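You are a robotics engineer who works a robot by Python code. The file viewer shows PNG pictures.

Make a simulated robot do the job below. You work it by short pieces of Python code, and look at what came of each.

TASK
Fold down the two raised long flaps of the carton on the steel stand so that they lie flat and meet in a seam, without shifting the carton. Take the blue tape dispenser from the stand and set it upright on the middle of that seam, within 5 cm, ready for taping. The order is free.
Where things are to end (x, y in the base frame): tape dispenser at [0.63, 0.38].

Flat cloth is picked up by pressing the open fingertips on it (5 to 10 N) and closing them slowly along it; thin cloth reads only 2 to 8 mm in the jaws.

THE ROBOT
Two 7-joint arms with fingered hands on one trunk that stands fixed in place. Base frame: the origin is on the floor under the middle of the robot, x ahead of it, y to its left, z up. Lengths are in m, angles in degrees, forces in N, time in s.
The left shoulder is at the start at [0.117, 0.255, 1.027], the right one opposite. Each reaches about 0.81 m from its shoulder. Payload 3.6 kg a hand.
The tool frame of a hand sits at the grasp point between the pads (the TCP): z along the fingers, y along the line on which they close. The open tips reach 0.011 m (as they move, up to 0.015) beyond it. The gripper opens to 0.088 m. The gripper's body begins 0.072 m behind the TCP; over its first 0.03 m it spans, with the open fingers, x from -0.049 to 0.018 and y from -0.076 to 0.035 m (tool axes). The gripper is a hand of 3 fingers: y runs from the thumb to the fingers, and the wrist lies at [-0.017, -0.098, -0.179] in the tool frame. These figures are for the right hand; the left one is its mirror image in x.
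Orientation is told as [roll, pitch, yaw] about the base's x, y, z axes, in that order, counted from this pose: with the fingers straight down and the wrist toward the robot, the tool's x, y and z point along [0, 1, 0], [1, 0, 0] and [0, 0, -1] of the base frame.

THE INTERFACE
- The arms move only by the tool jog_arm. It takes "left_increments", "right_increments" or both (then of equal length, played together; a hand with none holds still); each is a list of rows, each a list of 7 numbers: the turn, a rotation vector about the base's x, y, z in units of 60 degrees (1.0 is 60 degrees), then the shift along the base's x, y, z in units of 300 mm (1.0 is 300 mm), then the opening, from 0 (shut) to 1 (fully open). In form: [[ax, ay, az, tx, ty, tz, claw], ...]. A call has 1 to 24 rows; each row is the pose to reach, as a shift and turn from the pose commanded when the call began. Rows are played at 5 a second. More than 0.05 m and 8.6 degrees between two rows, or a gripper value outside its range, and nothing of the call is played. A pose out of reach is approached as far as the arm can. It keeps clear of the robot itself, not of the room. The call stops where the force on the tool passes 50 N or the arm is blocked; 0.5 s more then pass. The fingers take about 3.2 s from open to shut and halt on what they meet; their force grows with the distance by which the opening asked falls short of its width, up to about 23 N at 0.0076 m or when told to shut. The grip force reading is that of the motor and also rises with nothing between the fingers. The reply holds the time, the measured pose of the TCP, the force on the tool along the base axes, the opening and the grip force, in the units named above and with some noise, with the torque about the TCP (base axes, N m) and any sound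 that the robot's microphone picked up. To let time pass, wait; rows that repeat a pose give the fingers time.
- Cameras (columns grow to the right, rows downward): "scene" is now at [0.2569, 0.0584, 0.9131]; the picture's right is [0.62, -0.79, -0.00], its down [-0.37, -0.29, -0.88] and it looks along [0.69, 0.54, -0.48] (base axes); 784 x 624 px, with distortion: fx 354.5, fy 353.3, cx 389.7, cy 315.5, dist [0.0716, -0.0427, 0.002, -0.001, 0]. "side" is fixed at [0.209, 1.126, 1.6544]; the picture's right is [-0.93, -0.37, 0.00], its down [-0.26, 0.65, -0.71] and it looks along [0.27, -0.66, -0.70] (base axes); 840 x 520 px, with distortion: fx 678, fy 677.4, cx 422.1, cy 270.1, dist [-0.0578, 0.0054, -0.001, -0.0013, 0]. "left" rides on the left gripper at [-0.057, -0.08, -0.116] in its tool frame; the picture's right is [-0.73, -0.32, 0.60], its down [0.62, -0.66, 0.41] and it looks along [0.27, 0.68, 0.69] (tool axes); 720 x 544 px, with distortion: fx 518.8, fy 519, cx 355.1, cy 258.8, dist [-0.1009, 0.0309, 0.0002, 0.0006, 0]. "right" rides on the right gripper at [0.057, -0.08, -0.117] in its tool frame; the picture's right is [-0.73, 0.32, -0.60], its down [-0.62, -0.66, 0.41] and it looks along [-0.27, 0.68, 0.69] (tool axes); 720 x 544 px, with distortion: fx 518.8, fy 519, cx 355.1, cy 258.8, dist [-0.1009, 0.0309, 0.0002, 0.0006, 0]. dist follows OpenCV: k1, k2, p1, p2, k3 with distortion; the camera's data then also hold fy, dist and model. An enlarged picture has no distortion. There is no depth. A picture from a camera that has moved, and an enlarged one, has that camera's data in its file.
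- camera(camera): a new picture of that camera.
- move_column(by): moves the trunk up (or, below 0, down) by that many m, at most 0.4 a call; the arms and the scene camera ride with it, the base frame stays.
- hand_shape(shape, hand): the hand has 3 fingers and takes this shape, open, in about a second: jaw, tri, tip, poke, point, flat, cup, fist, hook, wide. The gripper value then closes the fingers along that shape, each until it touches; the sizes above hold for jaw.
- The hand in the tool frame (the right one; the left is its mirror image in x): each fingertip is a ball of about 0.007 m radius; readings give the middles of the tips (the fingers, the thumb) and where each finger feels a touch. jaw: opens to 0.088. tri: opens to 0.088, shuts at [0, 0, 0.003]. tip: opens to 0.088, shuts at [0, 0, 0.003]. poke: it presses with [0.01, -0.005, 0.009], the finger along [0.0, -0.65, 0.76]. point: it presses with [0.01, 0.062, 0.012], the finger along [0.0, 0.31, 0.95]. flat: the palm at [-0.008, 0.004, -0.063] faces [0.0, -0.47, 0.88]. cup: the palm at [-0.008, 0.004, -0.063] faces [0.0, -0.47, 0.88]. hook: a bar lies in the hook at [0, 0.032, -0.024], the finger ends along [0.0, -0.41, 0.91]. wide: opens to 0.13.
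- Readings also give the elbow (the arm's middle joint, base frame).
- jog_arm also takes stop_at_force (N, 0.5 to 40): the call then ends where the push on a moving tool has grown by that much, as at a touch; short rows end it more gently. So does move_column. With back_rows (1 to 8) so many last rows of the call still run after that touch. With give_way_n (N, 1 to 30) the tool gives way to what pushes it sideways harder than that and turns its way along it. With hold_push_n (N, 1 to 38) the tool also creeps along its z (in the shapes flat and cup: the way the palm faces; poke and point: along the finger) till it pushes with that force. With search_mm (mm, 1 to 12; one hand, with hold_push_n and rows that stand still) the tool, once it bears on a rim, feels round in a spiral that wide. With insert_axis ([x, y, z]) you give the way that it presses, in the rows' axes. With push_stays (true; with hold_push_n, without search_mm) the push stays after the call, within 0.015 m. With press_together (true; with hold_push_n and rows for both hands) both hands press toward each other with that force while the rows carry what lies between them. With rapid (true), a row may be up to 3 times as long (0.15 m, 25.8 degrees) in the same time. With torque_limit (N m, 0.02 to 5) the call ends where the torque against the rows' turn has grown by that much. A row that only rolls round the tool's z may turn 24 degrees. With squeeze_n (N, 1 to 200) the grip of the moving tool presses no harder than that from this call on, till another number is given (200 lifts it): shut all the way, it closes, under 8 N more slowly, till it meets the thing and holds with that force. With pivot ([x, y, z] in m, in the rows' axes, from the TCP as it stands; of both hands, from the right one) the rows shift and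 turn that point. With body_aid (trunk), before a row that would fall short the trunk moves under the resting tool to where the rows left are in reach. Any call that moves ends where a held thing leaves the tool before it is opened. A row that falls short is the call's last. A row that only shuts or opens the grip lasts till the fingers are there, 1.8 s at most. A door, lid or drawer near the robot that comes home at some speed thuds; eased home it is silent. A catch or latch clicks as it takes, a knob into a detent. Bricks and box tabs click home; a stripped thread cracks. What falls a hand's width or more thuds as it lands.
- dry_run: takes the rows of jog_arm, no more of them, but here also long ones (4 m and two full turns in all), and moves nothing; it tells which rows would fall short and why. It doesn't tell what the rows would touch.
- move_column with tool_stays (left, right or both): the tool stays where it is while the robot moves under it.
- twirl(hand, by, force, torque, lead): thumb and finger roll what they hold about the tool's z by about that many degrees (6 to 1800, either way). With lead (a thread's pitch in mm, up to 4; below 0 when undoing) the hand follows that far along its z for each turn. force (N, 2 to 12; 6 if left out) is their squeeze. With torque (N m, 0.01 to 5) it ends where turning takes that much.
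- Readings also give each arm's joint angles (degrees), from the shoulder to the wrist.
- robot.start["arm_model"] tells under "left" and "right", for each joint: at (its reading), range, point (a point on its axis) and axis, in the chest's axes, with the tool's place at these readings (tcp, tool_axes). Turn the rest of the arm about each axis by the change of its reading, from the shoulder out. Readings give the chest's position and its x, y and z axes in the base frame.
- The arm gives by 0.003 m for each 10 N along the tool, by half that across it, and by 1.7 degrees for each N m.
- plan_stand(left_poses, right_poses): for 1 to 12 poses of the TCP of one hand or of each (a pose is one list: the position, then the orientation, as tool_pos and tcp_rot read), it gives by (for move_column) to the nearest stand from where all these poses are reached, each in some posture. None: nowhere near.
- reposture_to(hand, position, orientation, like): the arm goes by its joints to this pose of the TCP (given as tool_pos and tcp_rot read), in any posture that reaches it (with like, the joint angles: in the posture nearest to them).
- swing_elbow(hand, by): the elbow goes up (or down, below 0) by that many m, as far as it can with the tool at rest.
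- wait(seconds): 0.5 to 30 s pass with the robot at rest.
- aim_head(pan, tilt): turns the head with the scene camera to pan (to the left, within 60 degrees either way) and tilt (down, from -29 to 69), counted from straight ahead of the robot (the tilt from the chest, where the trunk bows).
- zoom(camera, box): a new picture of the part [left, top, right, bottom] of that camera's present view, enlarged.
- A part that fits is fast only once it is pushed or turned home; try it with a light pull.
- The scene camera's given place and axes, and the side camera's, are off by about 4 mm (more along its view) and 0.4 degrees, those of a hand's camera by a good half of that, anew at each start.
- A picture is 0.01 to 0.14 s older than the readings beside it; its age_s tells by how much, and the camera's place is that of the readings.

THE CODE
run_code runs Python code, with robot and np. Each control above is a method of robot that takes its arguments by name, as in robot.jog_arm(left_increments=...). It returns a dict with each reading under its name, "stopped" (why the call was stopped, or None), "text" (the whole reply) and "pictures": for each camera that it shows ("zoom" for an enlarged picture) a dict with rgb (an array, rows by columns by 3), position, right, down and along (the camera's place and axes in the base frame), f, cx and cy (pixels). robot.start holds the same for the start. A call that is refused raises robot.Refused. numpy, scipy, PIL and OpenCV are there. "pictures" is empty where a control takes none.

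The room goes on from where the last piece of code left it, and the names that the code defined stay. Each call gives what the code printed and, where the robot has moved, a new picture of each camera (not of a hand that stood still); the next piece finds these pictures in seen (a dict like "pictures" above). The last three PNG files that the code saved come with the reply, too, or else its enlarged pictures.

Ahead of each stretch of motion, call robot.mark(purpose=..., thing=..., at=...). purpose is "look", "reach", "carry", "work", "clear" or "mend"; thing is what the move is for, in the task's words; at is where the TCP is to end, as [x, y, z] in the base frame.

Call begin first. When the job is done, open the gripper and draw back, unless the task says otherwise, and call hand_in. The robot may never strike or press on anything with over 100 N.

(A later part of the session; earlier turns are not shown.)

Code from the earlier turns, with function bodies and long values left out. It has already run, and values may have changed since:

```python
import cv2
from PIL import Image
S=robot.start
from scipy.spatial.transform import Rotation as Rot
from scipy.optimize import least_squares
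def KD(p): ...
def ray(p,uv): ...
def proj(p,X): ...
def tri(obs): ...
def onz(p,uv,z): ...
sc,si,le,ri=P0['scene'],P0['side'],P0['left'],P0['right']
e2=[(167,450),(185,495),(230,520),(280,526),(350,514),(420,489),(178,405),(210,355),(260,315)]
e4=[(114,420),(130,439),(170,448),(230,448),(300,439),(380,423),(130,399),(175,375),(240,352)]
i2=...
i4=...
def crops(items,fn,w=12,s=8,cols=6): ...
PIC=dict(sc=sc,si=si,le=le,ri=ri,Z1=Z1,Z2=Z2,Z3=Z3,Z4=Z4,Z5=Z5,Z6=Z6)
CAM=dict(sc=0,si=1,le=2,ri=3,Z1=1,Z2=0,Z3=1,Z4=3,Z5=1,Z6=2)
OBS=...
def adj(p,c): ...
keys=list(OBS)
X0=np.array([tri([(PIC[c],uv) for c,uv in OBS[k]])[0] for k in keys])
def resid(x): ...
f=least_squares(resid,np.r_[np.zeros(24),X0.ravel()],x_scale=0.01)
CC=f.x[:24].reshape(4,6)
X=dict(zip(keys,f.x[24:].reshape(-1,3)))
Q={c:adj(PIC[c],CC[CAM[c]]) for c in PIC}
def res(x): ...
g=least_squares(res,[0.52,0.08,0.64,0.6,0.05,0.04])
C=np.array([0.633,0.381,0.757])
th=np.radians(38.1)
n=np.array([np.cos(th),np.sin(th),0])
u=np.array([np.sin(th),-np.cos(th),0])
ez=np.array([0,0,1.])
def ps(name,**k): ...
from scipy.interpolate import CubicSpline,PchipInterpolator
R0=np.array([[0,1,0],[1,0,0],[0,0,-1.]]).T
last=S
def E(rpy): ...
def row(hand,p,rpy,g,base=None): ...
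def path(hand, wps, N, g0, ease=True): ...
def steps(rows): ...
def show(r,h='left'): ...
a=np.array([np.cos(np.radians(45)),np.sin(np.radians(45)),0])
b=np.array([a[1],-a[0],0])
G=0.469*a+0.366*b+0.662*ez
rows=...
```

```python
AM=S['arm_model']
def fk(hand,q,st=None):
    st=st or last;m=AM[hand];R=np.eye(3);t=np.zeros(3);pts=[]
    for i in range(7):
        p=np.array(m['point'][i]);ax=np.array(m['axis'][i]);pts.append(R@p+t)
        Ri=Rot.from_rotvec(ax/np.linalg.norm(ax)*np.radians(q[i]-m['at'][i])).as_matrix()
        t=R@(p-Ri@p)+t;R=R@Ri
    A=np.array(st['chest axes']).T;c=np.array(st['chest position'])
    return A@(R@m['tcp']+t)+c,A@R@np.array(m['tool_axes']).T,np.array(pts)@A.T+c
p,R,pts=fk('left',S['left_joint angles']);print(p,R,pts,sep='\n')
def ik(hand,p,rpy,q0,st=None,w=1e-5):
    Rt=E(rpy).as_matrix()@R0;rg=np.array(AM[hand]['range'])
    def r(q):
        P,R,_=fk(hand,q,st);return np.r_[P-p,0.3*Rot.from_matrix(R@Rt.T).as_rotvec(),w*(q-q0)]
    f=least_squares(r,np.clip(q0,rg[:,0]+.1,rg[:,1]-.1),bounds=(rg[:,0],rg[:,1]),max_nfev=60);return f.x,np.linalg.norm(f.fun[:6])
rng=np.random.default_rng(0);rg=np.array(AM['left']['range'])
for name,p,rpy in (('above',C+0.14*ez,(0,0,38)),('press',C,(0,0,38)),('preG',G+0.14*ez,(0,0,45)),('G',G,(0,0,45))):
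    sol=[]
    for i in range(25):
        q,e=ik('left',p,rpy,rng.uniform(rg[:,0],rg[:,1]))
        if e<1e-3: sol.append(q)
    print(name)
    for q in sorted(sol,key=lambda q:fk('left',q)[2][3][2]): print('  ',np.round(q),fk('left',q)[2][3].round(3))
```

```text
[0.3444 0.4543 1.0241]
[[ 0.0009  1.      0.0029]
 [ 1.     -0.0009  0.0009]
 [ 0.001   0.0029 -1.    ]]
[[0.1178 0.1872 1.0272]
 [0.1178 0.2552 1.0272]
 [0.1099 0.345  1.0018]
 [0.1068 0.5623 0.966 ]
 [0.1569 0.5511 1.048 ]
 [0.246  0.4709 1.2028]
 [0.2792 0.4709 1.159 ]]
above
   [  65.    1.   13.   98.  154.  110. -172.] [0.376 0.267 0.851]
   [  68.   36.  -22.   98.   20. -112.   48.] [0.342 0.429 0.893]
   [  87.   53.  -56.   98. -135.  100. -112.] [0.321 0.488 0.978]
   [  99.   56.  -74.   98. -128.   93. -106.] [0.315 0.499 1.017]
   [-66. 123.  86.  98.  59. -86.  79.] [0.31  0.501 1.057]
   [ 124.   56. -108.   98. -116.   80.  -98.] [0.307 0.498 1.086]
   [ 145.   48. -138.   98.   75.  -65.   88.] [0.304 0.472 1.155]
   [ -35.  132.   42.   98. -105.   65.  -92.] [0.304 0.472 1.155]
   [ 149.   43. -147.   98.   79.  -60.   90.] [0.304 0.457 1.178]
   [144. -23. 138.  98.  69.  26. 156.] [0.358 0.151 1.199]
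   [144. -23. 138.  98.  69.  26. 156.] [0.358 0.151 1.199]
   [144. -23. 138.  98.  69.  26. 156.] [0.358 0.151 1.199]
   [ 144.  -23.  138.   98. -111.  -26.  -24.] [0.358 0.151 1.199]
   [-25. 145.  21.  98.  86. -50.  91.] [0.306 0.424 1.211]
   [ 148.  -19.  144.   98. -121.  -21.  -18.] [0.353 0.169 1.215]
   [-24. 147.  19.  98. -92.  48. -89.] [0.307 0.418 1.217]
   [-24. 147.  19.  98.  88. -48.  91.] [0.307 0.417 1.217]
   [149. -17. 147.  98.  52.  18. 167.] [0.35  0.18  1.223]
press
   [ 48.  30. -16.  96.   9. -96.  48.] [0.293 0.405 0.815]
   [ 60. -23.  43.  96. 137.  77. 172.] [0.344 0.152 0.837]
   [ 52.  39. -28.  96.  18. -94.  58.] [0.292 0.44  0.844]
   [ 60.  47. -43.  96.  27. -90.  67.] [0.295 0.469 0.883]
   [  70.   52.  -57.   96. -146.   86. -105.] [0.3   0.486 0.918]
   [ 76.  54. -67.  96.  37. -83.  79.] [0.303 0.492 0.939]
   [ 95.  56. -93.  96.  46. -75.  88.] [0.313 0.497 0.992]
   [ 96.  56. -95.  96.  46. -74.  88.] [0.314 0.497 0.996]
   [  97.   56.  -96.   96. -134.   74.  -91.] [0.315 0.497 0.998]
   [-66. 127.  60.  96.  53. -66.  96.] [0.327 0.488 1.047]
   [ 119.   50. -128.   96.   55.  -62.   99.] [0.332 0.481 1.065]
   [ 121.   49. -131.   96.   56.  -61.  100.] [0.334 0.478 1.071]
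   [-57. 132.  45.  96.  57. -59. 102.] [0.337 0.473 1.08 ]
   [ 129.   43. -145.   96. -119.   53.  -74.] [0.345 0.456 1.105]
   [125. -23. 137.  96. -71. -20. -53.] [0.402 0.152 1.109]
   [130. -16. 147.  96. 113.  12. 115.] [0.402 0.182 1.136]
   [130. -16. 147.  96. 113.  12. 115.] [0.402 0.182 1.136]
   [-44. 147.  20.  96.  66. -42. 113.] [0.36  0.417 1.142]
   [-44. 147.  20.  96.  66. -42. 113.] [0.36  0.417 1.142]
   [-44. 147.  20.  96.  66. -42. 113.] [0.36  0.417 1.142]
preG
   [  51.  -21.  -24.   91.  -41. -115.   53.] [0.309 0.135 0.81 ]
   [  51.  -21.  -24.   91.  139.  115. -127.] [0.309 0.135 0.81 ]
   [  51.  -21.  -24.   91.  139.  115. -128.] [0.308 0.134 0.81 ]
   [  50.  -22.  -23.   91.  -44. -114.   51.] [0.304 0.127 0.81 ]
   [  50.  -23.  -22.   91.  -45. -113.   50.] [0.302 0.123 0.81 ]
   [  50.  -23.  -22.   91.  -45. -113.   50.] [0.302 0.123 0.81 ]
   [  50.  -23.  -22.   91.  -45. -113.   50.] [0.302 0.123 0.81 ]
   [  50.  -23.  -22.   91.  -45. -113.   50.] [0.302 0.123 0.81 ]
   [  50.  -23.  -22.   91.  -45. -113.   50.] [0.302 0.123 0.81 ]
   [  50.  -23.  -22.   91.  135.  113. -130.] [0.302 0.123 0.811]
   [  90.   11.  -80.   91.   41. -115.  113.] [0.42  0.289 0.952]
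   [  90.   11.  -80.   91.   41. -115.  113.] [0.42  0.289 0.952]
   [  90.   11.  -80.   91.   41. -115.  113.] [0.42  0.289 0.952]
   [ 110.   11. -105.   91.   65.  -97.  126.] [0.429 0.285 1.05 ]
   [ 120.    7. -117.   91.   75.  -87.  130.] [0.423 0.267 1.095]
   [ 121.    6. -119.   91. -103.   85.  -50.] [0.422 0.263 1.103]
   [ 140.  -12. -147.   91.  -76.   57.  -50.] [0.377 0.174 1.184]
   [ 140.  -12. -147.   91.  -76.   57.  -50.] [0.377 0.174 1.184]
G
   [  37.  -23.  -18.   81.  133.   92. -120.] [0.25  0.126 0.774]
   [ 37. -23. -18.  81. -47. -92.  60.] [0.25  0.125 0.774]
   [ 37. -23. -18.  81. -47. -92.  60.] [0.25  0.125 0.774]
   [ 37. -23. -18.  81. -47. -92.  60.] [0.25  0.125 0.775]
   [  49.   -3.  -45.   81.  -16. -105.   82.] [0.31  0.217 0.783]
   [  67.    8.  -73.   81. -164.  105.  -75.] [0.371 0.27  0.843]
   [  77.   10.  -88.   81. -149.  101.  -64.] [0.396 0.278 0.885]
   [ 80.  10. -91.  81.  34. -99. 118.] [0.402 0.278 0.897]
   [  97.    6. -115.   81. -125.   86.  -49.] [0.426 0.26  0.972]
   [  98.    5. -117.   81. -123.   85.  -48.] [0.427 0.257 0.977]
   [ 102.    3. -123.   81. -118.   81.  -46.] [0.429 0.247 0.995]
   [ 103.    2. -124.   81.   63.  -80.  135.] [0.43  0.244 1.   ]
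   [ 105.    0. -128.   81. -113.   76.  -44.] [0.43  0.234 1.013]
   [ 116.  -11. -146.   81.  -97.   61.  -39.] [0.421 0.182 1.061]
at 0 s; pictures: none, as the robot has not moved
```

```python
q0=np.array(S['left_joint angles'])
for seed in ([99,56,-74,98,52,-93,74],[80,50,-45,98,40,-104,62]):
    q1,e=ik('left',C+0.16*ez,(0,0,38.1),np.array(seed,float));print(q1.round(1),e)
    for t in np.linspace(0,1,11):
        p,R,pts=fk('left',q0+(q1-q0)*t);print('  ',p.round(3),Rot.from_matrix(R@R0.T).as_euler('xyz',degrees=True).round(0),pts[3].round(3))
tail=lambda:[row('left',C+0.07*ez,(0,0,38.1),1),row('left',C,(0,0,38.1),1),row('left',C+0.06*ez,(0,0,38.1),1),row('left',G+0.14*ez,(0,0,45),1),row('left',G,(0,0,45),1),row('left',G+0.21*ez,(0,0,45),1),row('left',C+0.11*ez,(0,0,38),1)]
for name,w in {
 'low first':[((0.42,0.44,0.92),(0,0,10),1),(C+0.14*ez,(0,0,38.1),1)],
 'low yaw first':[((0.42,0.44,0.92),(0,0,35),1),(C+0.14*ez,(0,0,38.1),1)],
 'right first':[((0.42,0.36,0.95),(0,0,25),1),(C+0.14*ez,(0,0,38.1),1)],
 'pitch':[((0.48,0.41,0.95),(0,-20,20),1),(C+0.14*ez,(0,0,38.1),1)],
 }.items():
    rows,V=path('left',w,14,1);print(name,steps(rows),robot.dry_run(left_increments=rows+tail())['text'][:260])
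```

```text
[101.3  55.5 -72.9  97.3  53.5 -95.4  73.1] 1.1250270416798299e-07
   [0.344 0.454 1.024] [ 0. -0. -0.] [0.107 0.562 0.966]
   [0.373 0.455 1.008] [-7.  1.  4.] [0.123 0.559 0.952]
   [0.404 0.45  0.991] [-12.   4.   8.] [0.144 0.555 0.941]
   [0.436 0.441 0.975] [-16.   6.  11.] [0.167 0.55  0.934]
   [0.469 0.427 0.959] [-18.   9.  14.] [0.192 0.544 0.931]
   [0.502 0.409 0.944] [-18.  11.  17.] [0.218 0.537 0.934]
   [0.532 0.392 0.932] [-16.  13.  20.] [0.243 0.529 0.942]
   [0.561 0.377 0.922] [-13.  12.  24.] [0.267 0.521 0.956]
   [0.587 0.369 0.915] [-9. 10. 29.] [0.288 0.513 0.974]
   [0.611 0.369 0.913] [-4.  6. 33.] [0.305 0.505 0.997]
   [0.633 0.381 0.917] [-0. -0. 38.] [0.317 0.497 1.024]
[  82.4   48.4  -44.8   97.3   39.6 -106.    62.8] 1.1840717467789626e-07
   [0.344 0.454 1.024] [ 0. -0. -0.] [0.107 0.562 0.966]
   [0.368 0.465 1.008] [-6.  1.  6.] [0.119 0.559 0.949]
   [0.395 0.471 0.989] [-10.   3.  11.] [0.136 0.554 0.934]
   [0.424 0.471 0.97 ] [-14.   5.  16.] [0.156 0.548 0.921]
   [0.455 0.465 0.951] [-15.   8.  19.] [0.179 0.54  0.913]
   [0.487 0.454 0.935] [-16.  10.  23.] [0.205 0.532 0.908]
   [0.519 0.439 0.921] [-14.  11.  26.] [0.232 0.522 0.909]
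   [0.55  0.422 0.912] [-12.  11.  29.] [0.259 0.511 0.914]
   [0.579 0.405 0.908] [-8. 10. 32.] [0.285 0.5   0.925]
   [0.607 0.391 0.909] [-4.  6. 35.] [0.31  0.487 0.941]
   [0.633 0.381 0.917] [-0. -0. 38.] [0.331 0.475 0.962]
low first (np.float64(0.03097995228886619), np.float64(3.9007165344741455)) left hand would fall short: row 18, 19, 20, 21 (row 18: joint 1, 2 at its end (1 is at the shoulder); short by 0.139 m and 3.0 degrees; another posture of the arm reaches the last pose; with body_aid the robot looks for a place from which the rows are in reach
low yaw first (np.float64(0.035166043713208237), np.float64(7.3078130350644255)) left hand would fall short: row 18, 19, 20, 21 (row 18: joint 1, 2 at its end (1 is at the shoulder); short by 0.139 m and 3.0 degrees; another posture of the arm reaches the last pose; with body_aid the robot looks for a place from which the rows are in reach
right first (np.float64(0.03203163309615288), np.float64(5.293614359123716)) left hand would fall short: row 4, 5, 18, 19, 20 (row 4: joint 4 at its end (1 is at the shoulder); short by 0.005 m and 1.0 degrees; another posture of the arm reaches the last pose; with body_aid the robot looks for a place from which the rows are in reach)

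pitch (np.float64(0.0300055192399902), np.float64(5.056093512821025)) left hand would fall short: row 18, 19, 20, 21 (row 18: joint 1, 2 at its end (1 is at the shoulder); short by 0.139 m and 3.0 degrees; another posture of the arm reaches the last pose; with body_aid the robot looks for a place from which the rows are in reach
at 0 s; pictures: scene, side
```

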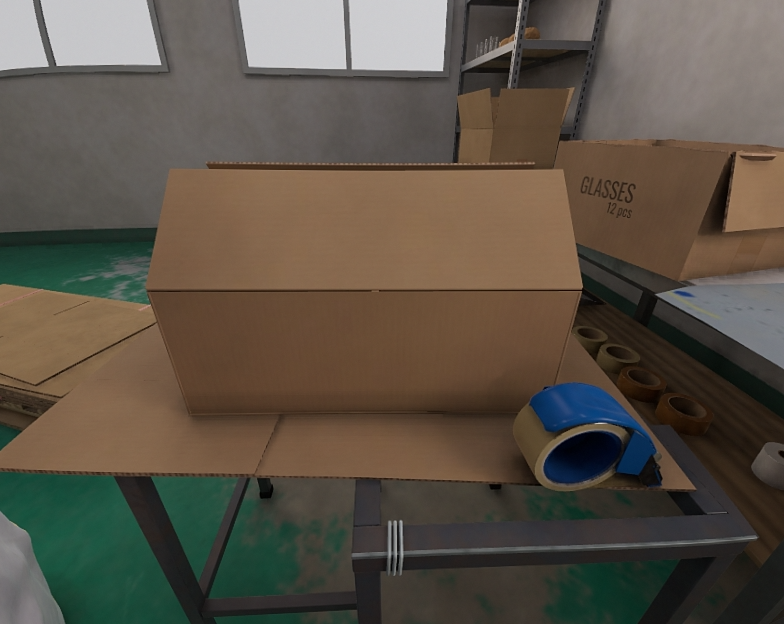

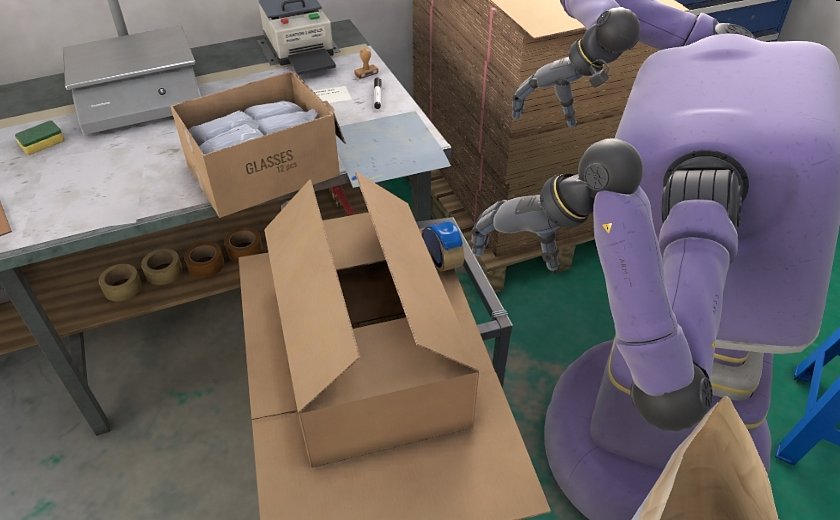

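```python
A1=C+0.165*ez
robot.mark(purpose='reach',thing='long flaps of the carton',at=[float(v) for v in A1])
last=robot.hand_shape(shape='wide',hand='left');show(last)
last=robot.reposture_to(hand='left',position=[float(v) for v in A1],orientation=[0,0,38.1],like=[101,55.5,-73,97,53.5,-95,73]);show(last)
```

```text
t 0.9 stopped None
  left_tool_pos [0.3474, 0.4562, 1.0205]
  left_tcp_rot [-0.2, 0.1, -0.1]
  left_force [-0.6, -0.2, -0.2]
  left_wrist_torque [-0.03, -0.04, 0.01]
  left_opening 0.129
  left_grasp_force 0.0
  left_shape wide
  left_fingertips [[-0.01, 0.0707, -0.01], [0.0094, 0.0714, -0.0108], [0.0013, -0.0706, -0.012]]
  left_joint angles [-2.5, 73.4, 74.7, 130.1, 95.1, -110.8, 25.9]
  left_elbow [0.1056, 0.5627, 0.9682]
  chest position [0.1021, 0.0021, 1.0311]
t 7.1 stopped None
  left_tool_pos [0.6332, 0.3819, 0.9214]
  left_tcp_rot [-0.2, 0.4, 38.0]
  left_force [0.5, -0.7, 0.8]
  left_wrist_torque [-0.02, 0.02, -0.02]
  left_opening 0.1295
  left_grasp_force 0.0
  left_shape wide
  left_fingertips [[-0.0099, 0.073, -0.01], [0.0099, 0.0724, -0.0108], [-0.0003, -0.0712, -0.0128]]
  left_joint angles [98.4, 55.2, -67.4, 98.1, 52.1, -98.1, 71.5]
  left_elbow [0.3183, 0.4956, 1.0194]
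  chest position [0.102, 0.0012, 1.0302]
at 7 s; pictures: scene, left, side
```

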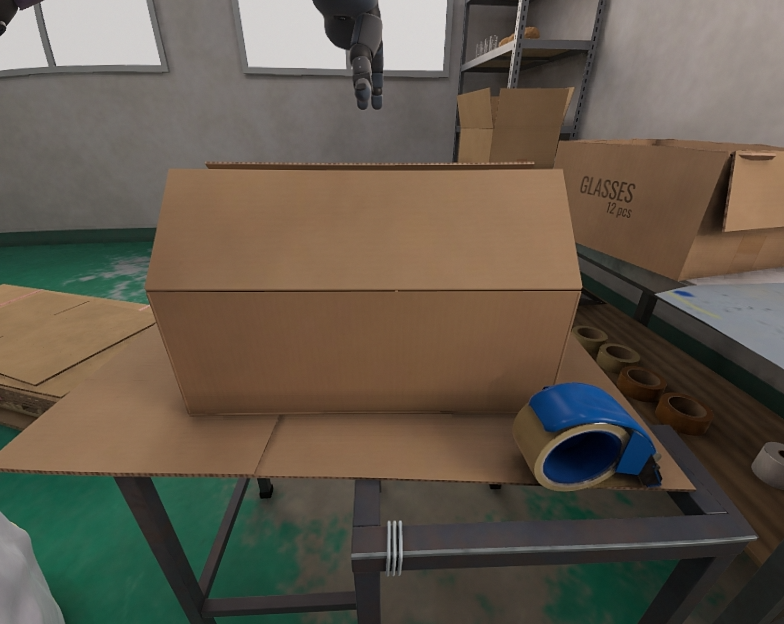

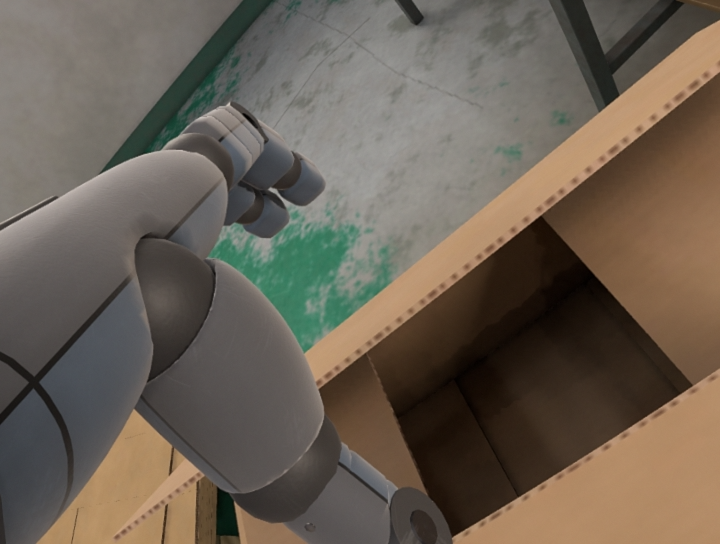

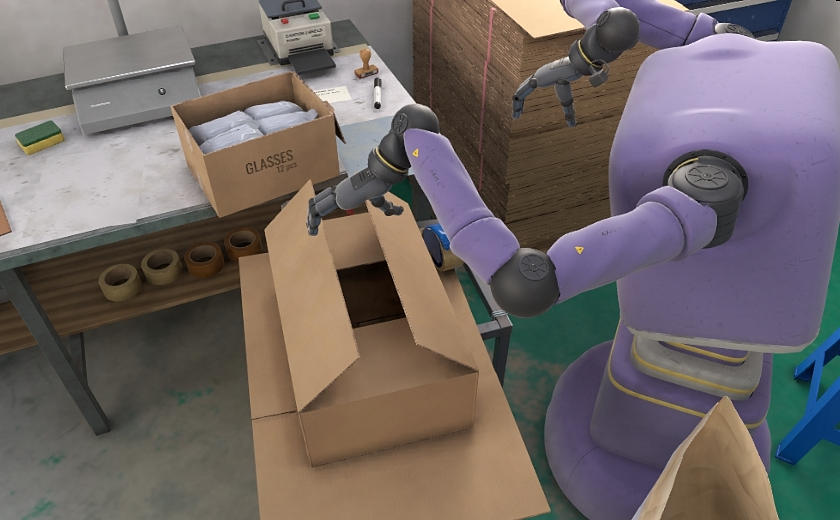

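```python
L=seen['left']
for uv in ((320,383),(719,63),(456,540),(719,371)):
    Y=onz(L,uv,0.860);print(Y,(Y-C)@n,(Y-C)@u)
for uv in ((372,357),(420,485),(545,219),(690,384)):
    Y=onz(L,uv,0.754);print('short',Y,(Y-C)@n,(Y-C)@u)
print(robot.dry_run(left_increments=tail())['text'])
```

```text
[0.6359 0.4543 0.86  ] 0.04757574999463796 -0.055902683685994235
[0.7672 0.2896 0.86  ] 0.04921062345738054 0.1546728106485646
[0.5861 0.3757 0.86  ] -0.04015840877180569 -0.02476576172725407
[0.6491 0.2971 0.86  ] -0.03912079926147526 0.07591895348313132
short [0.6767 0.5097 0.754 ] 0.11379905158690705 -0.07432699541379771
short [0.6003 0.4558 0.754 ] 0.020365998349144546 -0.07902781021848036
short [0.7703 0.394  0.754 ] 0.11608771498204078 0.07453637057327327
short [0.6691 0.3155 0.754 ] -0.011994797094825725 0.07383881870996953
left hand would fall short: row 4, 5, 6, 7 (row 4: the arm would meet the other arm; short by 0.027 m and 1.0 degrees; another posture of the arm reaches the last pose; with body_aid the robot looks for a place from which the rows are in reach)
left fingertips at the last pose, as now bent (base frame): [[0.696, 0.417, 0.879], [0.683, 0.432, 0.879], [0.577, 0.336, 0.88]]
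at 7 s; pictures: scene, side
```

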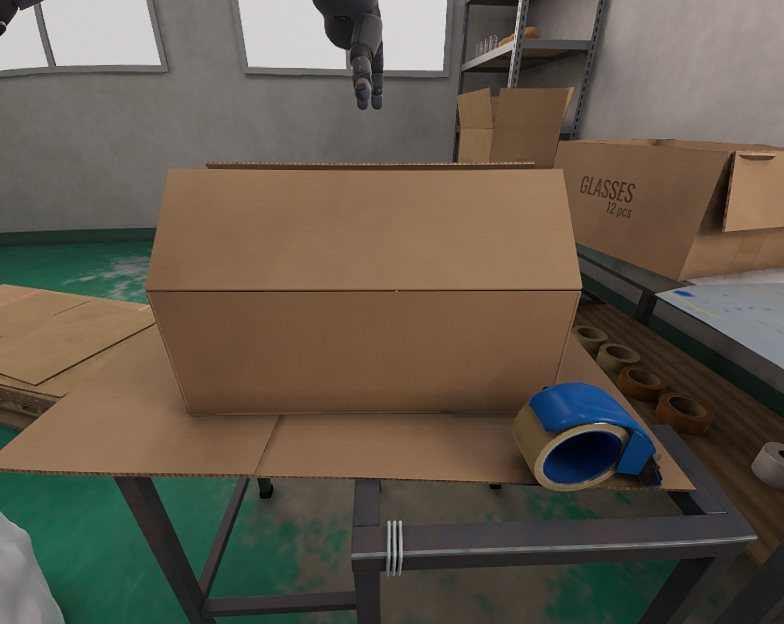

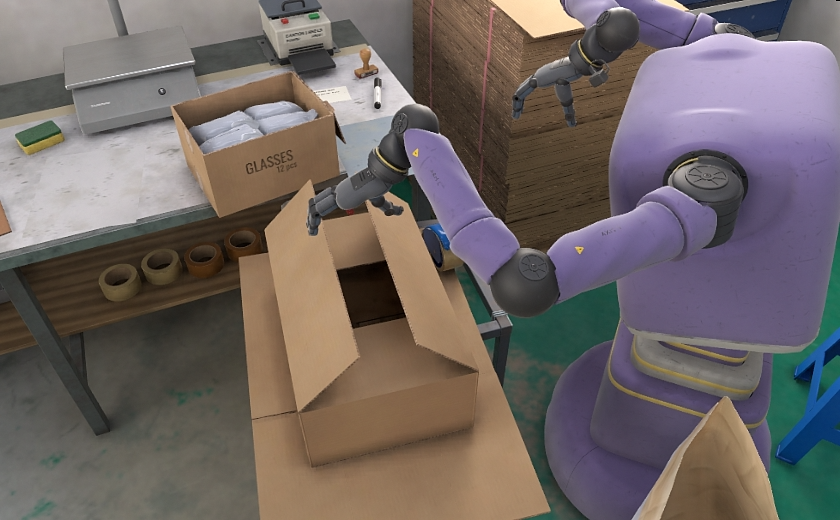

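```python
C=C+0.003*n;OR=(0,-0.9,38.1)
tgt=np.r_[C[:2],0.748]
robot.mark(purpose='work',thing='long flaps of the carton',at=[float(v) for v in tgt])
rows,V=path('left',[(np.r_[C[:2],0.842],OR,1)],5,1)
last=robot.jog_arm(left_increments=rows);show(last)
rows,V=path('left',[(tgt,OR,1)],20,1,ease=False)
last=robot.jog_arm(left_increments=rows,stop_at_force=9);print(last['text'])
```

```text
t 8.4 stopped None
  left_tool_pos [0.636, 0.3813, 0.8424]
  left_tcp_rot [0.2, -1.1, 38.1]
  left_force [0.9, -0.2, -0.7]
  left_wrist_torque [0.0, 0.02, 0.01]
  left_opening 0.1295
  left_grasp_force 0.1
  left_shape wide
  left_fingertips [[-0.0099, 0.073, -0.01], [0.0099, 0.0724, -0.0108], [-0.0003, -0.0712, -0.0128]]
  left_joint angles [91.1, 56.6, -72.4, 99.9, 46.0, -89.6, 77.4]
  left_elbow [0.3072, 0.5026, 0.9924]
  chest position [0.1018, 0.0008, 1.0312]
t: 12.9
left_tool_pos: [0.6347, 0.3826, 0.7524]
left_tcp_rot: [-0.1, -0.9, 37.8]
left_force: [-0.6, -0.4, 9.6]
left_wrist_torque: [-0.1, 0.09, -0.06]
left_opening: 0.1294
left_grasp_force: 0.2
left_shape: wide
left_fingertips: [[-0.0099, 0.073, -0.01], [0.0099, 0.0724, -0.0108], [-0.0018, -0.0724, -0.0139]]
left_touch: [[-0.0101, 0.0718, -0.0053], [0.0107, 0.0718, -0.0052], [-0.0011, -0.0721, -0.0085]]
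left_joint angles: [82.3, 55.9, -76.6, 97.1, 39.3, -79.6, 82.9]
left_elbow: [0.3025, 0.4976, 0.9584]
right_tool_pos: [0.4117, 0.0357, 0.981]
right_tcp_rot: [-0.1, 0.1, 0.0]
right_force: [0.0, -0.4, 0.0]
right_wrist_torque: [-0.02, 0.0, -0.01]
right_opening: 0.0878
right_grasp_force: 0.0
right_shape: jaw
right_fingertips: [[0.0106, 0.0511, 0.0034], [-0.0095, 0.0505, 0.003], [0.0003, -0.051, 0.0006]]
right_joint angles: [118.4, 3.3, -73.3, 117.8, -105.0, 113.6, -72.1]
right_elbow: [0.4215, -0.2406, 1.1118]
left joints allow a turn about the tool's z of: [140.0, -110.0]
trunk travel left (down, up): [-0.174, 0.584]
chest position: [0.101, -0.0002, 1.031]
chest axes: [[0.9664, -0.0002, -0.2571], [0.0, 1.0, -0.0007], [0.2571, 0.0007, 0.9664]]
head pan, tilt: [38.2, 28.2]
heard: thud, thud
at 13 s; pictures: scene, left, side
```

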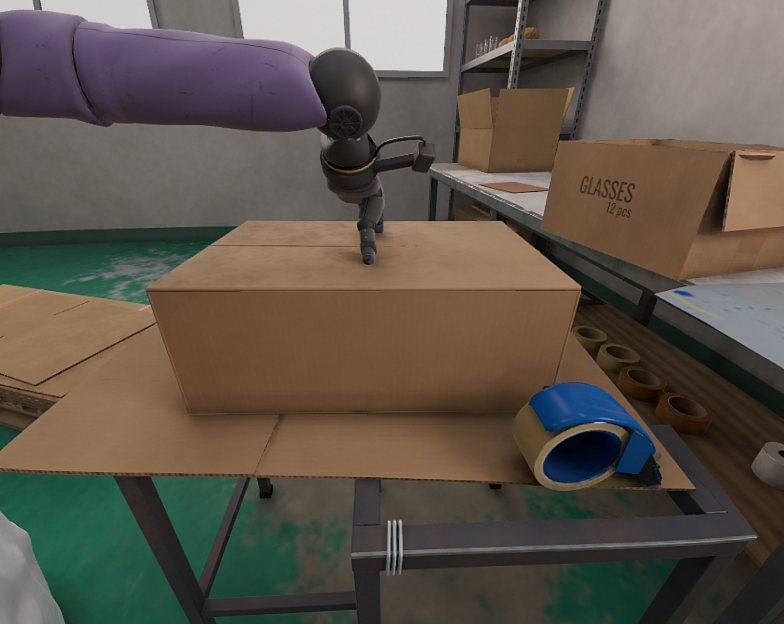

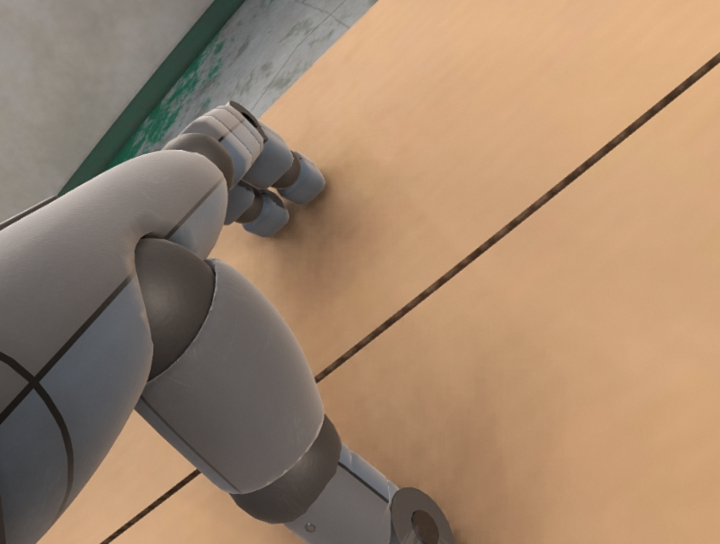

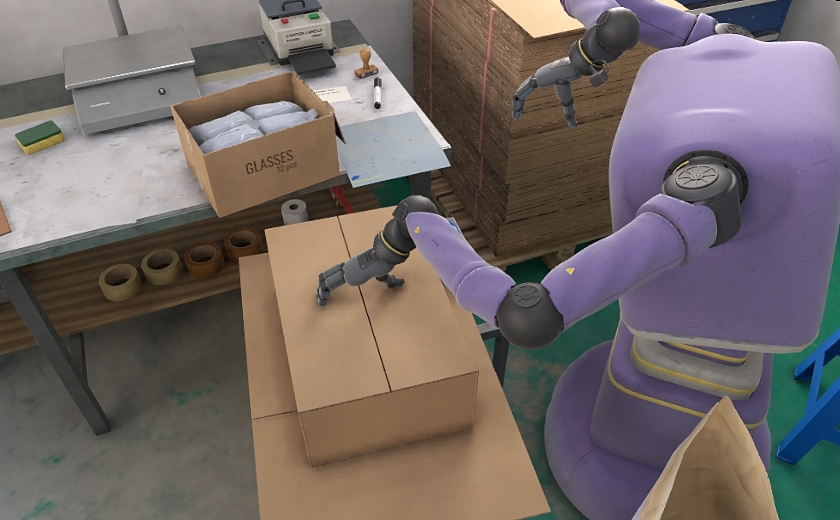

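```python
print('stack corner',onz(si,(510,238),0.14),'pallet',onz(si,(495,290),0.0))
Lp=seen['left']
for uv in ((316,379),(719,58),(105,541)):
    Y=onz(Lp,uv,0.757);print('seam',Y,(Y-C)@n,(Y-C)@u)
for RT in ((0.41,-0.12,0.98),(0.41,-0.17,0.98),(0.41,-0.22,0.98)):
    lr=[row('left',C+0.04*ez,OR,1),row('left',G+0.14*ez,(0,0,45),.7),row('left',G,(0,0,45),.7),row('left',G+0.21*ez,(0,0,45),.4),row('left',C+0.11*ez,(0,0,38),.4),row('left',C+0.075*ez,(0,0,38),.4),row('left',C+0.19*ez,(0,0,38),.7)]
    rr=[row('right',RT,(0,0,0),1)]*len(lr)
    print(RT,robot.dry_run(left_increments=lr,right_increments=rr)['text'])
    q,e=ik('right',np.array(RT),(0,0,0),np.array(last['right_joint angles']));print(q.round(),fk('right',q)[2][3])
```

```text
stack corner [ 0.5672 -0.5467  0.14  ] pallet [ 0.5716 -0.4298 -0.    ]
seam [0.626  0.3956 0.757 ] 0.0005366681998436668 -0.01583907252527637
seam [0.7086 0.2898 0.757 ] 0.00021239702890466812 0.11844434580983261
seam [0.5585 0.4822 0.757 ] 0.0008617299959763992 -0.12563531484237392
(0.41, -0.12, 0.98) every row is in reach
left fingertips at the last pose, as now bent (base frame): [[0.698, 0.421, 0.954], [0.685, 0.436, 0.954], [0.579, 0.338, 0.957]]
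right fingertips at the last pose, as now bent (base frame): [[0.46, -0.111, 0.978], [0.46, -0.131, 0.978], [0.358, -0.121, 0.98]]
[ 114.   33.  -65.  139. -100.  113.  -81.] [ 0.3868 -0.4055  1.0816]
(0.41, -0.17, 0.98) every row is in reach
left fingertips at the last pose, as now bent (base frame): [[0.698, 0.421, 0.954], [0.685, 0.436, 0.954], [0.579, 0.338, 0.957]]
right fingertips at the last pose, as now bent (base frame): [[0.46, -0.161, 0.978], [0.46, -0.181, 0.978], [0.358, -0.171, 0.98]]
[112.  45. -62. 143. -98. 110. -89.] [ 0.3512 -0.4596  1.0705]
(0.41, -0.22, 0.98) right hand would fall short: row 1, 2, 3, 4, 5, 6, 7 (row 1: joint 4 at its end (1 is at the shoulder); short by 0.032 m and 0.0 degrees; the last pose is in reach with the trunk moved by -0.05 m; with body_aid the robot looks for a place from which the rows are in reach)
left fingertips at the last pose, as now bent (base frame): [[0.698, 0.421, 0.954], [0.685, 0.436, 0.954], [0.579, 0.338, 0.957]]
right fingertips at the last pose, as now bent (base frame): [[0.46, -0.211, 0.978], [0.46, -0.231, 0.978], [0.358, -0.221, 0.98]]
[111.  58. -59. 144. -96. 105. -99.] [ 0.3016 -0.5071  1.0606]
at 13 s; pictures: scene, side
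```

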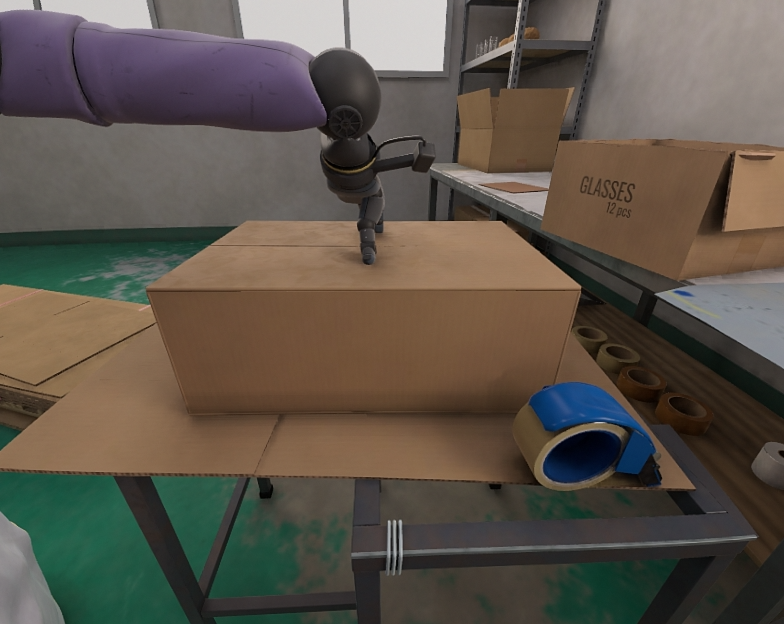

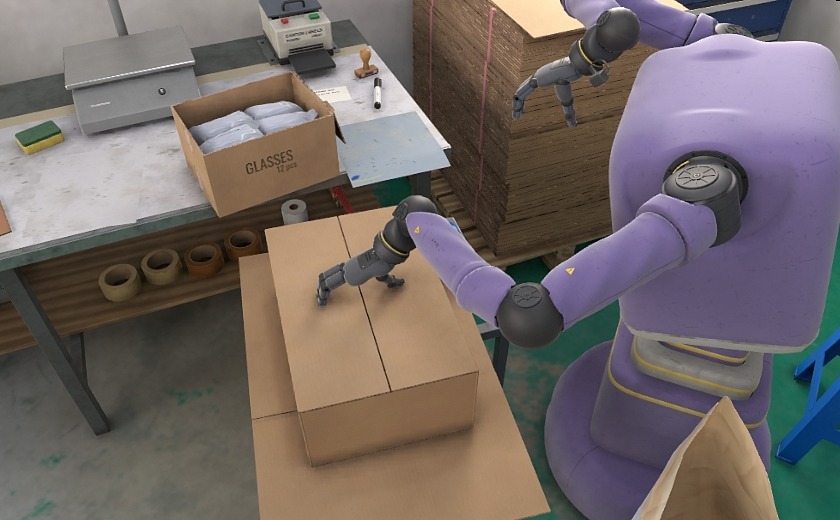

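```python
up=C+0.045*ez
robot.mark(purpose='clear',thing='long flaps of the carton',at=[float(v) for v in up])
lr,_=path('left',[(up,OR,1)],7,1)
rr,_=path('right',[((0.41,-0.135,0.98),(0,0,0),1)],7,1)
last=robot.jog_arm(left_increments=lr,right_increments=rr);print(last['text'])
```

```text
t: 14.8
left_tool_pos: [0.6352, 0.3846, 0.7988]
left_tcp_rot: [0.0, -0.9, 38.5]
left_force: [-0.4, 0.1, -0.3]
left_wrist_torque: [-0.03, 0.0, -0.01]
left_opening: 0.1292
left_grasp_force: 0.1
left_shape: wide
left_fingertips: [[-0.0099, 0.073, -0.01], [0.0099, 0.0724, -0.0108], [-0.0011, -0.0723, -0.0125]]
left_joint angles: [86.5, 56.7, -74.2, 99.0, 42.9, -84.8, 80.4]
left_elbow: [0.3055, 0.5003, 0.9757]
right_tool_pos: [0.41, -0.1346, 0.9807]
right_tcp_rot: [0.0, 0.1, 0.0]
right_force: [0.6, -0.9, -1.5]
right_wrist_torque: [-0.01, 0.02, 0.03]
right_opening: 0.0878
right_grasp_force: 0.1
right_shape: jaw
right_fingertips: [[0.0106, 0.0511, 0.0034], [-0.0095, 0.0505, 0.003], [0.0003, -0.051, 0.0006]]
right_joint angles: [132.3, 41.4, -82.3, 141.2, -93.4, 96.4, -80.8]
right_elbow: [0.3402, -0.4409, 1.1461]
left joints allow a turn about the tool's z of: [140.0, -110.0]
right joints allow a turn about the tool's z of: [290.0, -70.0]
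trunk travel left (down, up): [-0.174, 0.584]
chest position: [0.1015, -0.0004, 1.0313]
chest axes: [[0.9663, -0.0001, -0.2572], [0.0, 1.0, -0.0005], [0.2572, 0.0005, 0.9663]]
head pan, tilt: [38.2, 28.2]
at 15 s; pictures: scene, right, left, side
```

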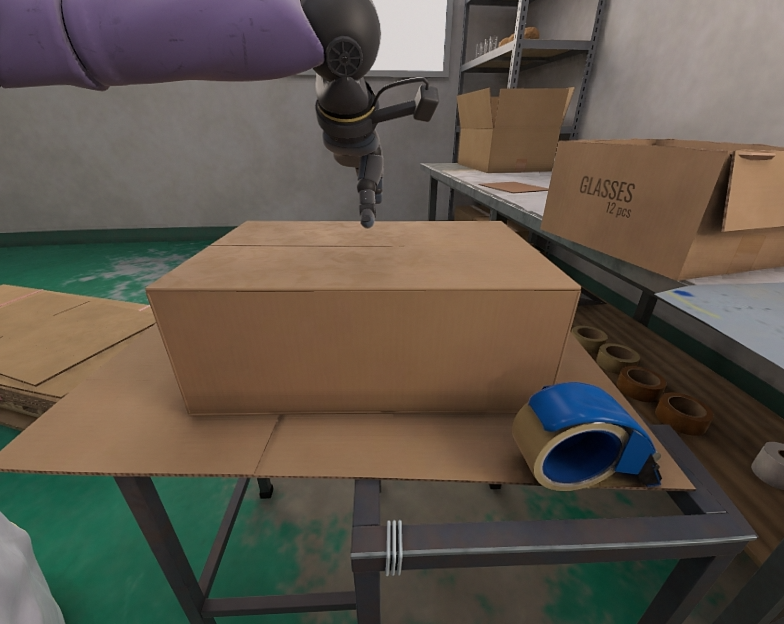

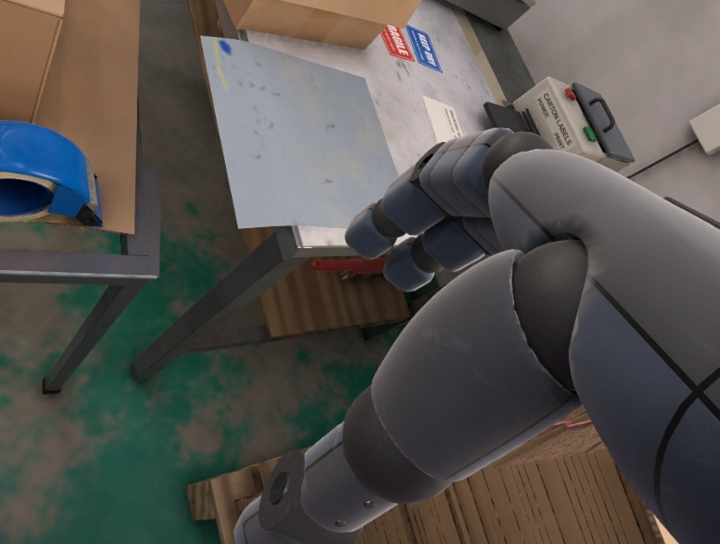

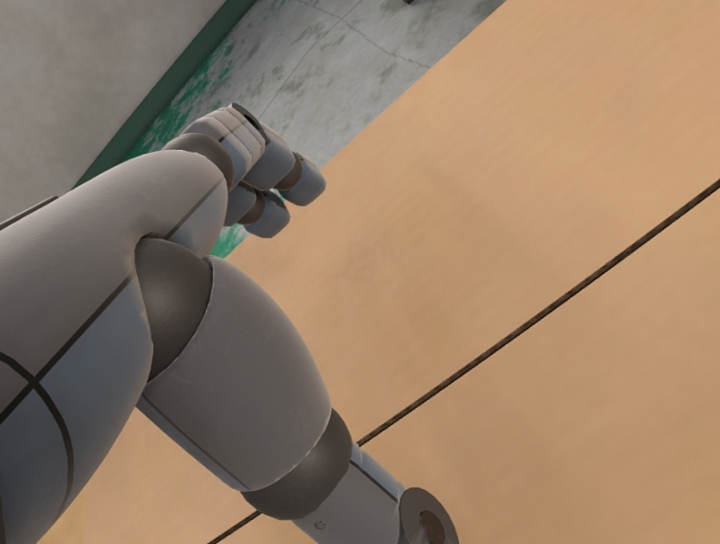

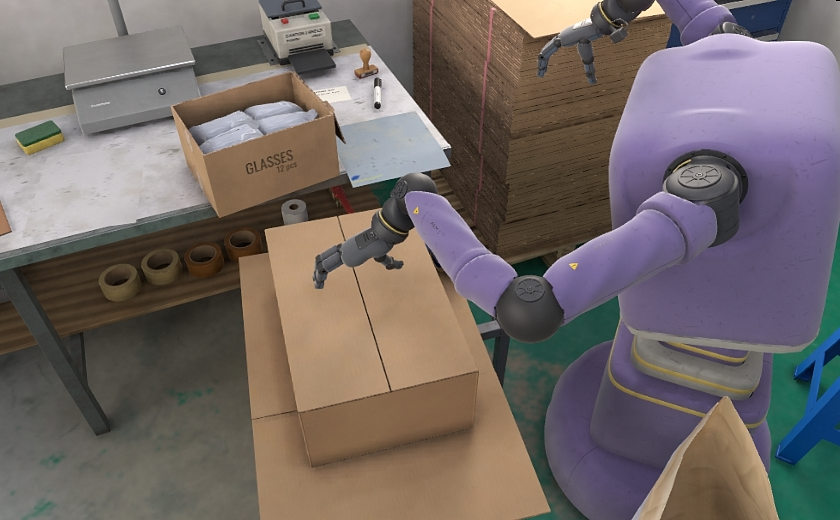

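```python
pre=np.r_[G[:2],0.778]
robot.mark(purpose='reach',thing='blue tape dispenser',at=[float(v) for v in G])
mid=0.5*(np.array(last['left_tool_pos'])+pre);mid[2]=0.805
lr,V=path('left',[(mid,(0,-0.4,42),0.83),(pre,(0,0,45),0.67)],12,1);print(steps(lr))
d=robot.dry_run(left_increments=lr+[row('left',G,(0,0,45),.67)])['text'];print(d)
if d.startswith('every'):
    last=robot.jog_arm(left_increments=lr);show(last)
```

```text
(np.float64(0.03459077139586419), np.float64(0.7295322599064997))
every row is in reach
left fingertips at the last pose, as now bent (base frame): [[0.648, 0.116, 0.672], [0.634, 0.13, 0.672], [0.54, 0.02, 0.674]]
t 18.5 stopped None
  left_tool_pos [0.5903, 0.0721, 0.7776]
  left_tcp_rot [0.0, -0.4, 44.9]
  left_force [0.7, 0.1, 0.1]
  left_wrist_torque [-0.01, 0.01, 0.0]
  left_opening 0.0815
  left_grasp_force 0.1
  left_shape wide
  left_fingertips [[-0.0097, 0.0513, 0.0044], [0.0094, 0.0514, 0.0035], [-0.0001, -0.0504, 0.0014]]
  left_joint angles [98.6, 11.9, -95.0, 91.2, 52.6, -104.9, 122.2]
  left_elbow [0.4259, 0.2909, 0.9917]
  chest position [0.1013, -0.0005, 1.033]
at 18 s; pictures: scene, left, side
```

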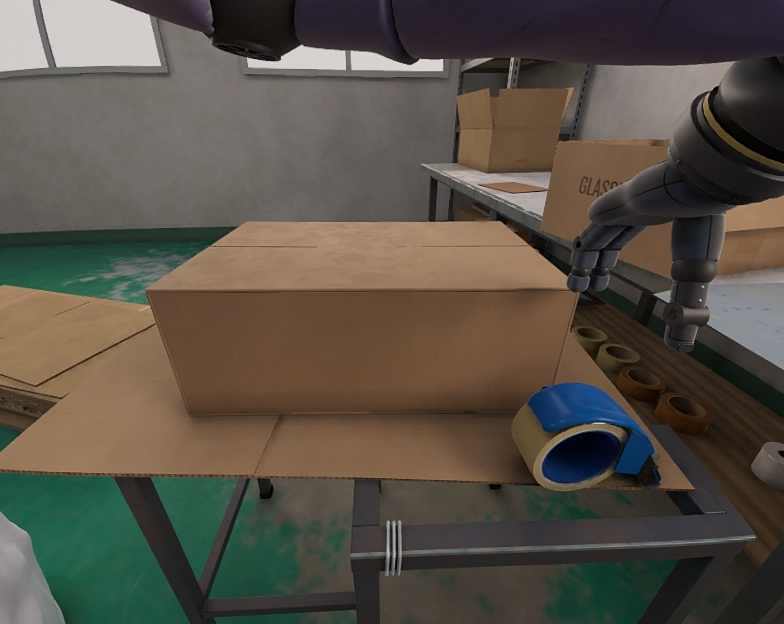

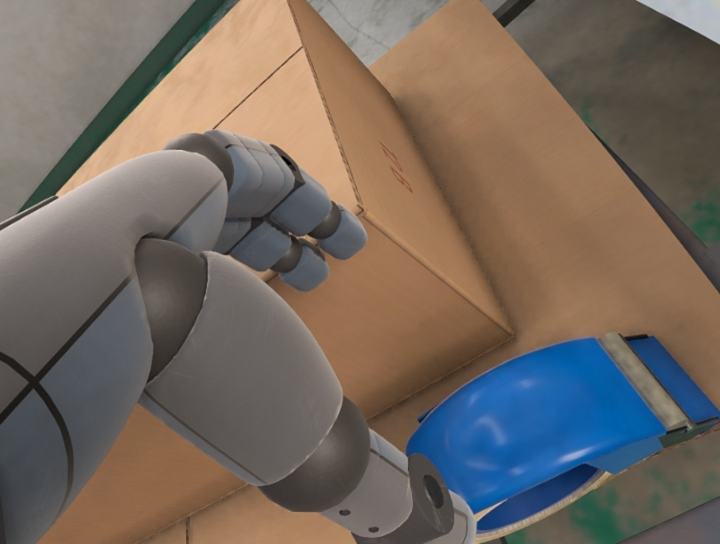

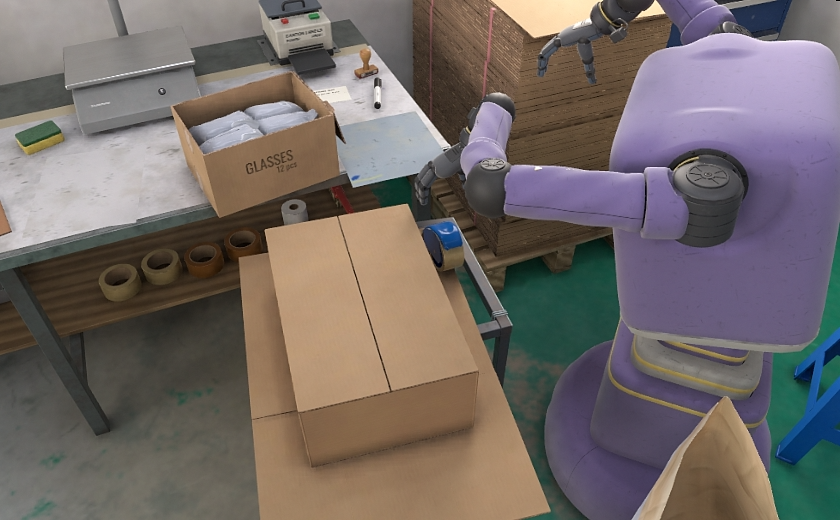

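```python
Lg=seen['left']
z7=robot.zoom(camera='left',box=[390,300,720,544]);Z7=z7['pictures']['zoom']
im=Z7['rgb'].copy();Q7=Z7
for k in ('hf','hn','pc','npt','npb','bc','bt','foot','nbR'):
    uv=proj(Q7,X[k])[0];cv2.circle(im,tuple(int(round(v)) for v in uv),2,(255,0,0),-1);cv2.putText(im,k,(int(uv[0])+4,int(uv[1])),0,0.4,(255,255,0),1)
for r_ in (g.x[4],g.x[5]):
    for t in np.linspace(0,2*np.pi,50):
        uv=proj(Q7,g.x[:3]+r_*(np.cos(t)*b+np.sin(t)*ez))[0];cv2.circle(im,tuple(int(round(v)) for v in uv),1,(0,255,0),-1)
Image.fromarray(im).resize((im.shape[1]*3//2,im.shape[0]*3//2),Image.LANCZOS).save('ov.png')
print(proj(Lg,X['nhR']),onz(Lg,(361,208),0.757),onz(Lg,(303,46),0.757),(onz(Lg,(303,46),0.757)-C)@u)
for nm,uv,z in (('foot far',(654,337),0.586),('foot near',(719,414),0.586),('roller far',(608,338),0.628),('roller near',(678,426),0.628)):
    Y=onz(Lg,uv,z);print(nm,Y,Y@a,Y@b)
```

```text
[[360.4113 205.5773]] [0.6555 0.1132 0.757 ] [0.7708 0.2045 0.757 ] 0.2239754687254311
foot far [0.6653 0.0349 0.586 ] 0.49507662298231525 0.4457857188759499
foot near [0.6291 0.0003 0.586 ] 0.4449999918423125 0.4446437103923512
roller far [0.6498 0.0475 0.628 ] 0.4930466809888379 0.42588984480416986
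roller near [0.6132 0.0116 0.628 ] 0.4417953107355977 0.4253619964147128
at 18 s; pictures: ov.png
```

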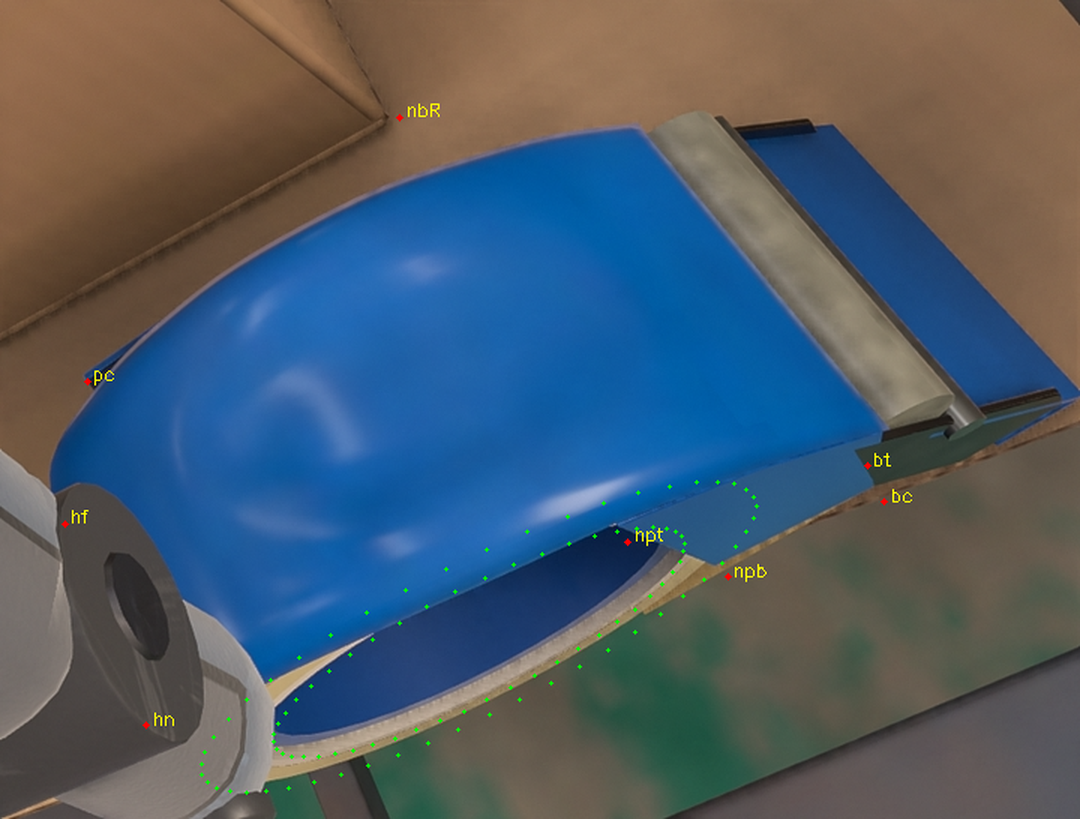

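```python
G=0.469*a+0.364*b+0.661*ez
robot.mark(purpose='reach',thing='blue tape dispenser',at=[float(v) for v in G])
lr,V=path('left',[(G,(0,0,45),0.60)],8,0.67)
last=robot.jog_arm(left_increments=lr);show(last)
if last['stopped'] is None and np.linalg.norm(last['left_force'])<3:
    last=robot.jog_arm(left_increments=[[0,0,0,0,0,0,0]]);print(last['text'])
```

```text
t 20.4 stopped None
  left_tool_pos [0.5881, 0.0748, 0.6602]
  left_tcp_rot [0.1, 0.2, 44.8]
  left_force [-0.6, 0.4, -0.9]
  left_wrist_torque [0.0, 0.01, -0.03]
  left_opening 0.0796
  left_grasp_force 0.0
  left_shape wide
  left_fingertips [[-0.0098, 0.0468, 0.0042], [0.0096, 0.0457, 0.0035], [0.0, -0.0473, 0.0034]]
  left_joint angles [87.6, 9.6, -101.7, 82.3, 43.6, -94.5, 124.8]
  left_elbow [0.4164, 0.2788, 0.9282]
  chest position [0.1015, -0.0005, 1.0325]
t: 22.5
left_tool_pos: [0.5882, 0.0752, 0.6603]
left_tcp_rot: [0.1, -0.1, 44.9]
left_force: [-0.3, 0.8, -0.6]
left_mean force: [0.47, 0.02, -0.1]
left_wrist_torque: [0.07, -0.09, 0.03]
left_opening: 0.0454
left_grasp_force: 22.7
left_shape: wide
left_fingertips: [[-0.0101, 0.0305, 0.004], [0.0093, 0.0294, 0.0039], [-0.0005, -0.0302, 0.0032]]
left_touch: [[-0.0096, 0.0268, 0.0035], [0.0103, 0.0258, 0.0043], [-0.0006, -0.025, -0.0003]]
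left_joint angles: [87.6, 9.6, -101.8, 82.3, 43.5, -94.6, 124.9]
left_elbow: [0.4143, 0.2808, 0.9306]
right_tool_pos: [0.4103, -0.1354, 0.9801]
right_tcp_rot: [-0.1, 0.1, 0.0]
right_force: [-0.7, -0.6, -0.2]
right_mean force: [0.18, 0.1, -0.16]
right_wrist_torque: [-0.02, -0.04, 0.01]
right_opening: 0.0878
right_grasp_force: 0.0
right_shape: jaw
right_fingertips: [[0.0106, 0.0511, 0.0034], [-0.0095, 0.0505, 0.003], [0.0003, -0.051, 0.0006]]
right_joint angles: [132.3, 41.4, -82.4, 141.3, -93.5, 96.4, -80.9]
right_elbow: [0.3379, -0.4375, 1.1472]
left joints allow a turn about the tool's z of: [90.0, -70.0]
trunk travel left (down, up): [-0.174, 0.584]
chest position: [0.1016, -0.0004, 1.0325]
chest axes: [[0.9664, 0.0001, -0.2571], [0.0, 1.0, 0.0004], [0.2571, -0.0004, 0.9664]]
head pan, tilt: [38.2, 28.2]
at 23 s; pictures: scene, left, side
```

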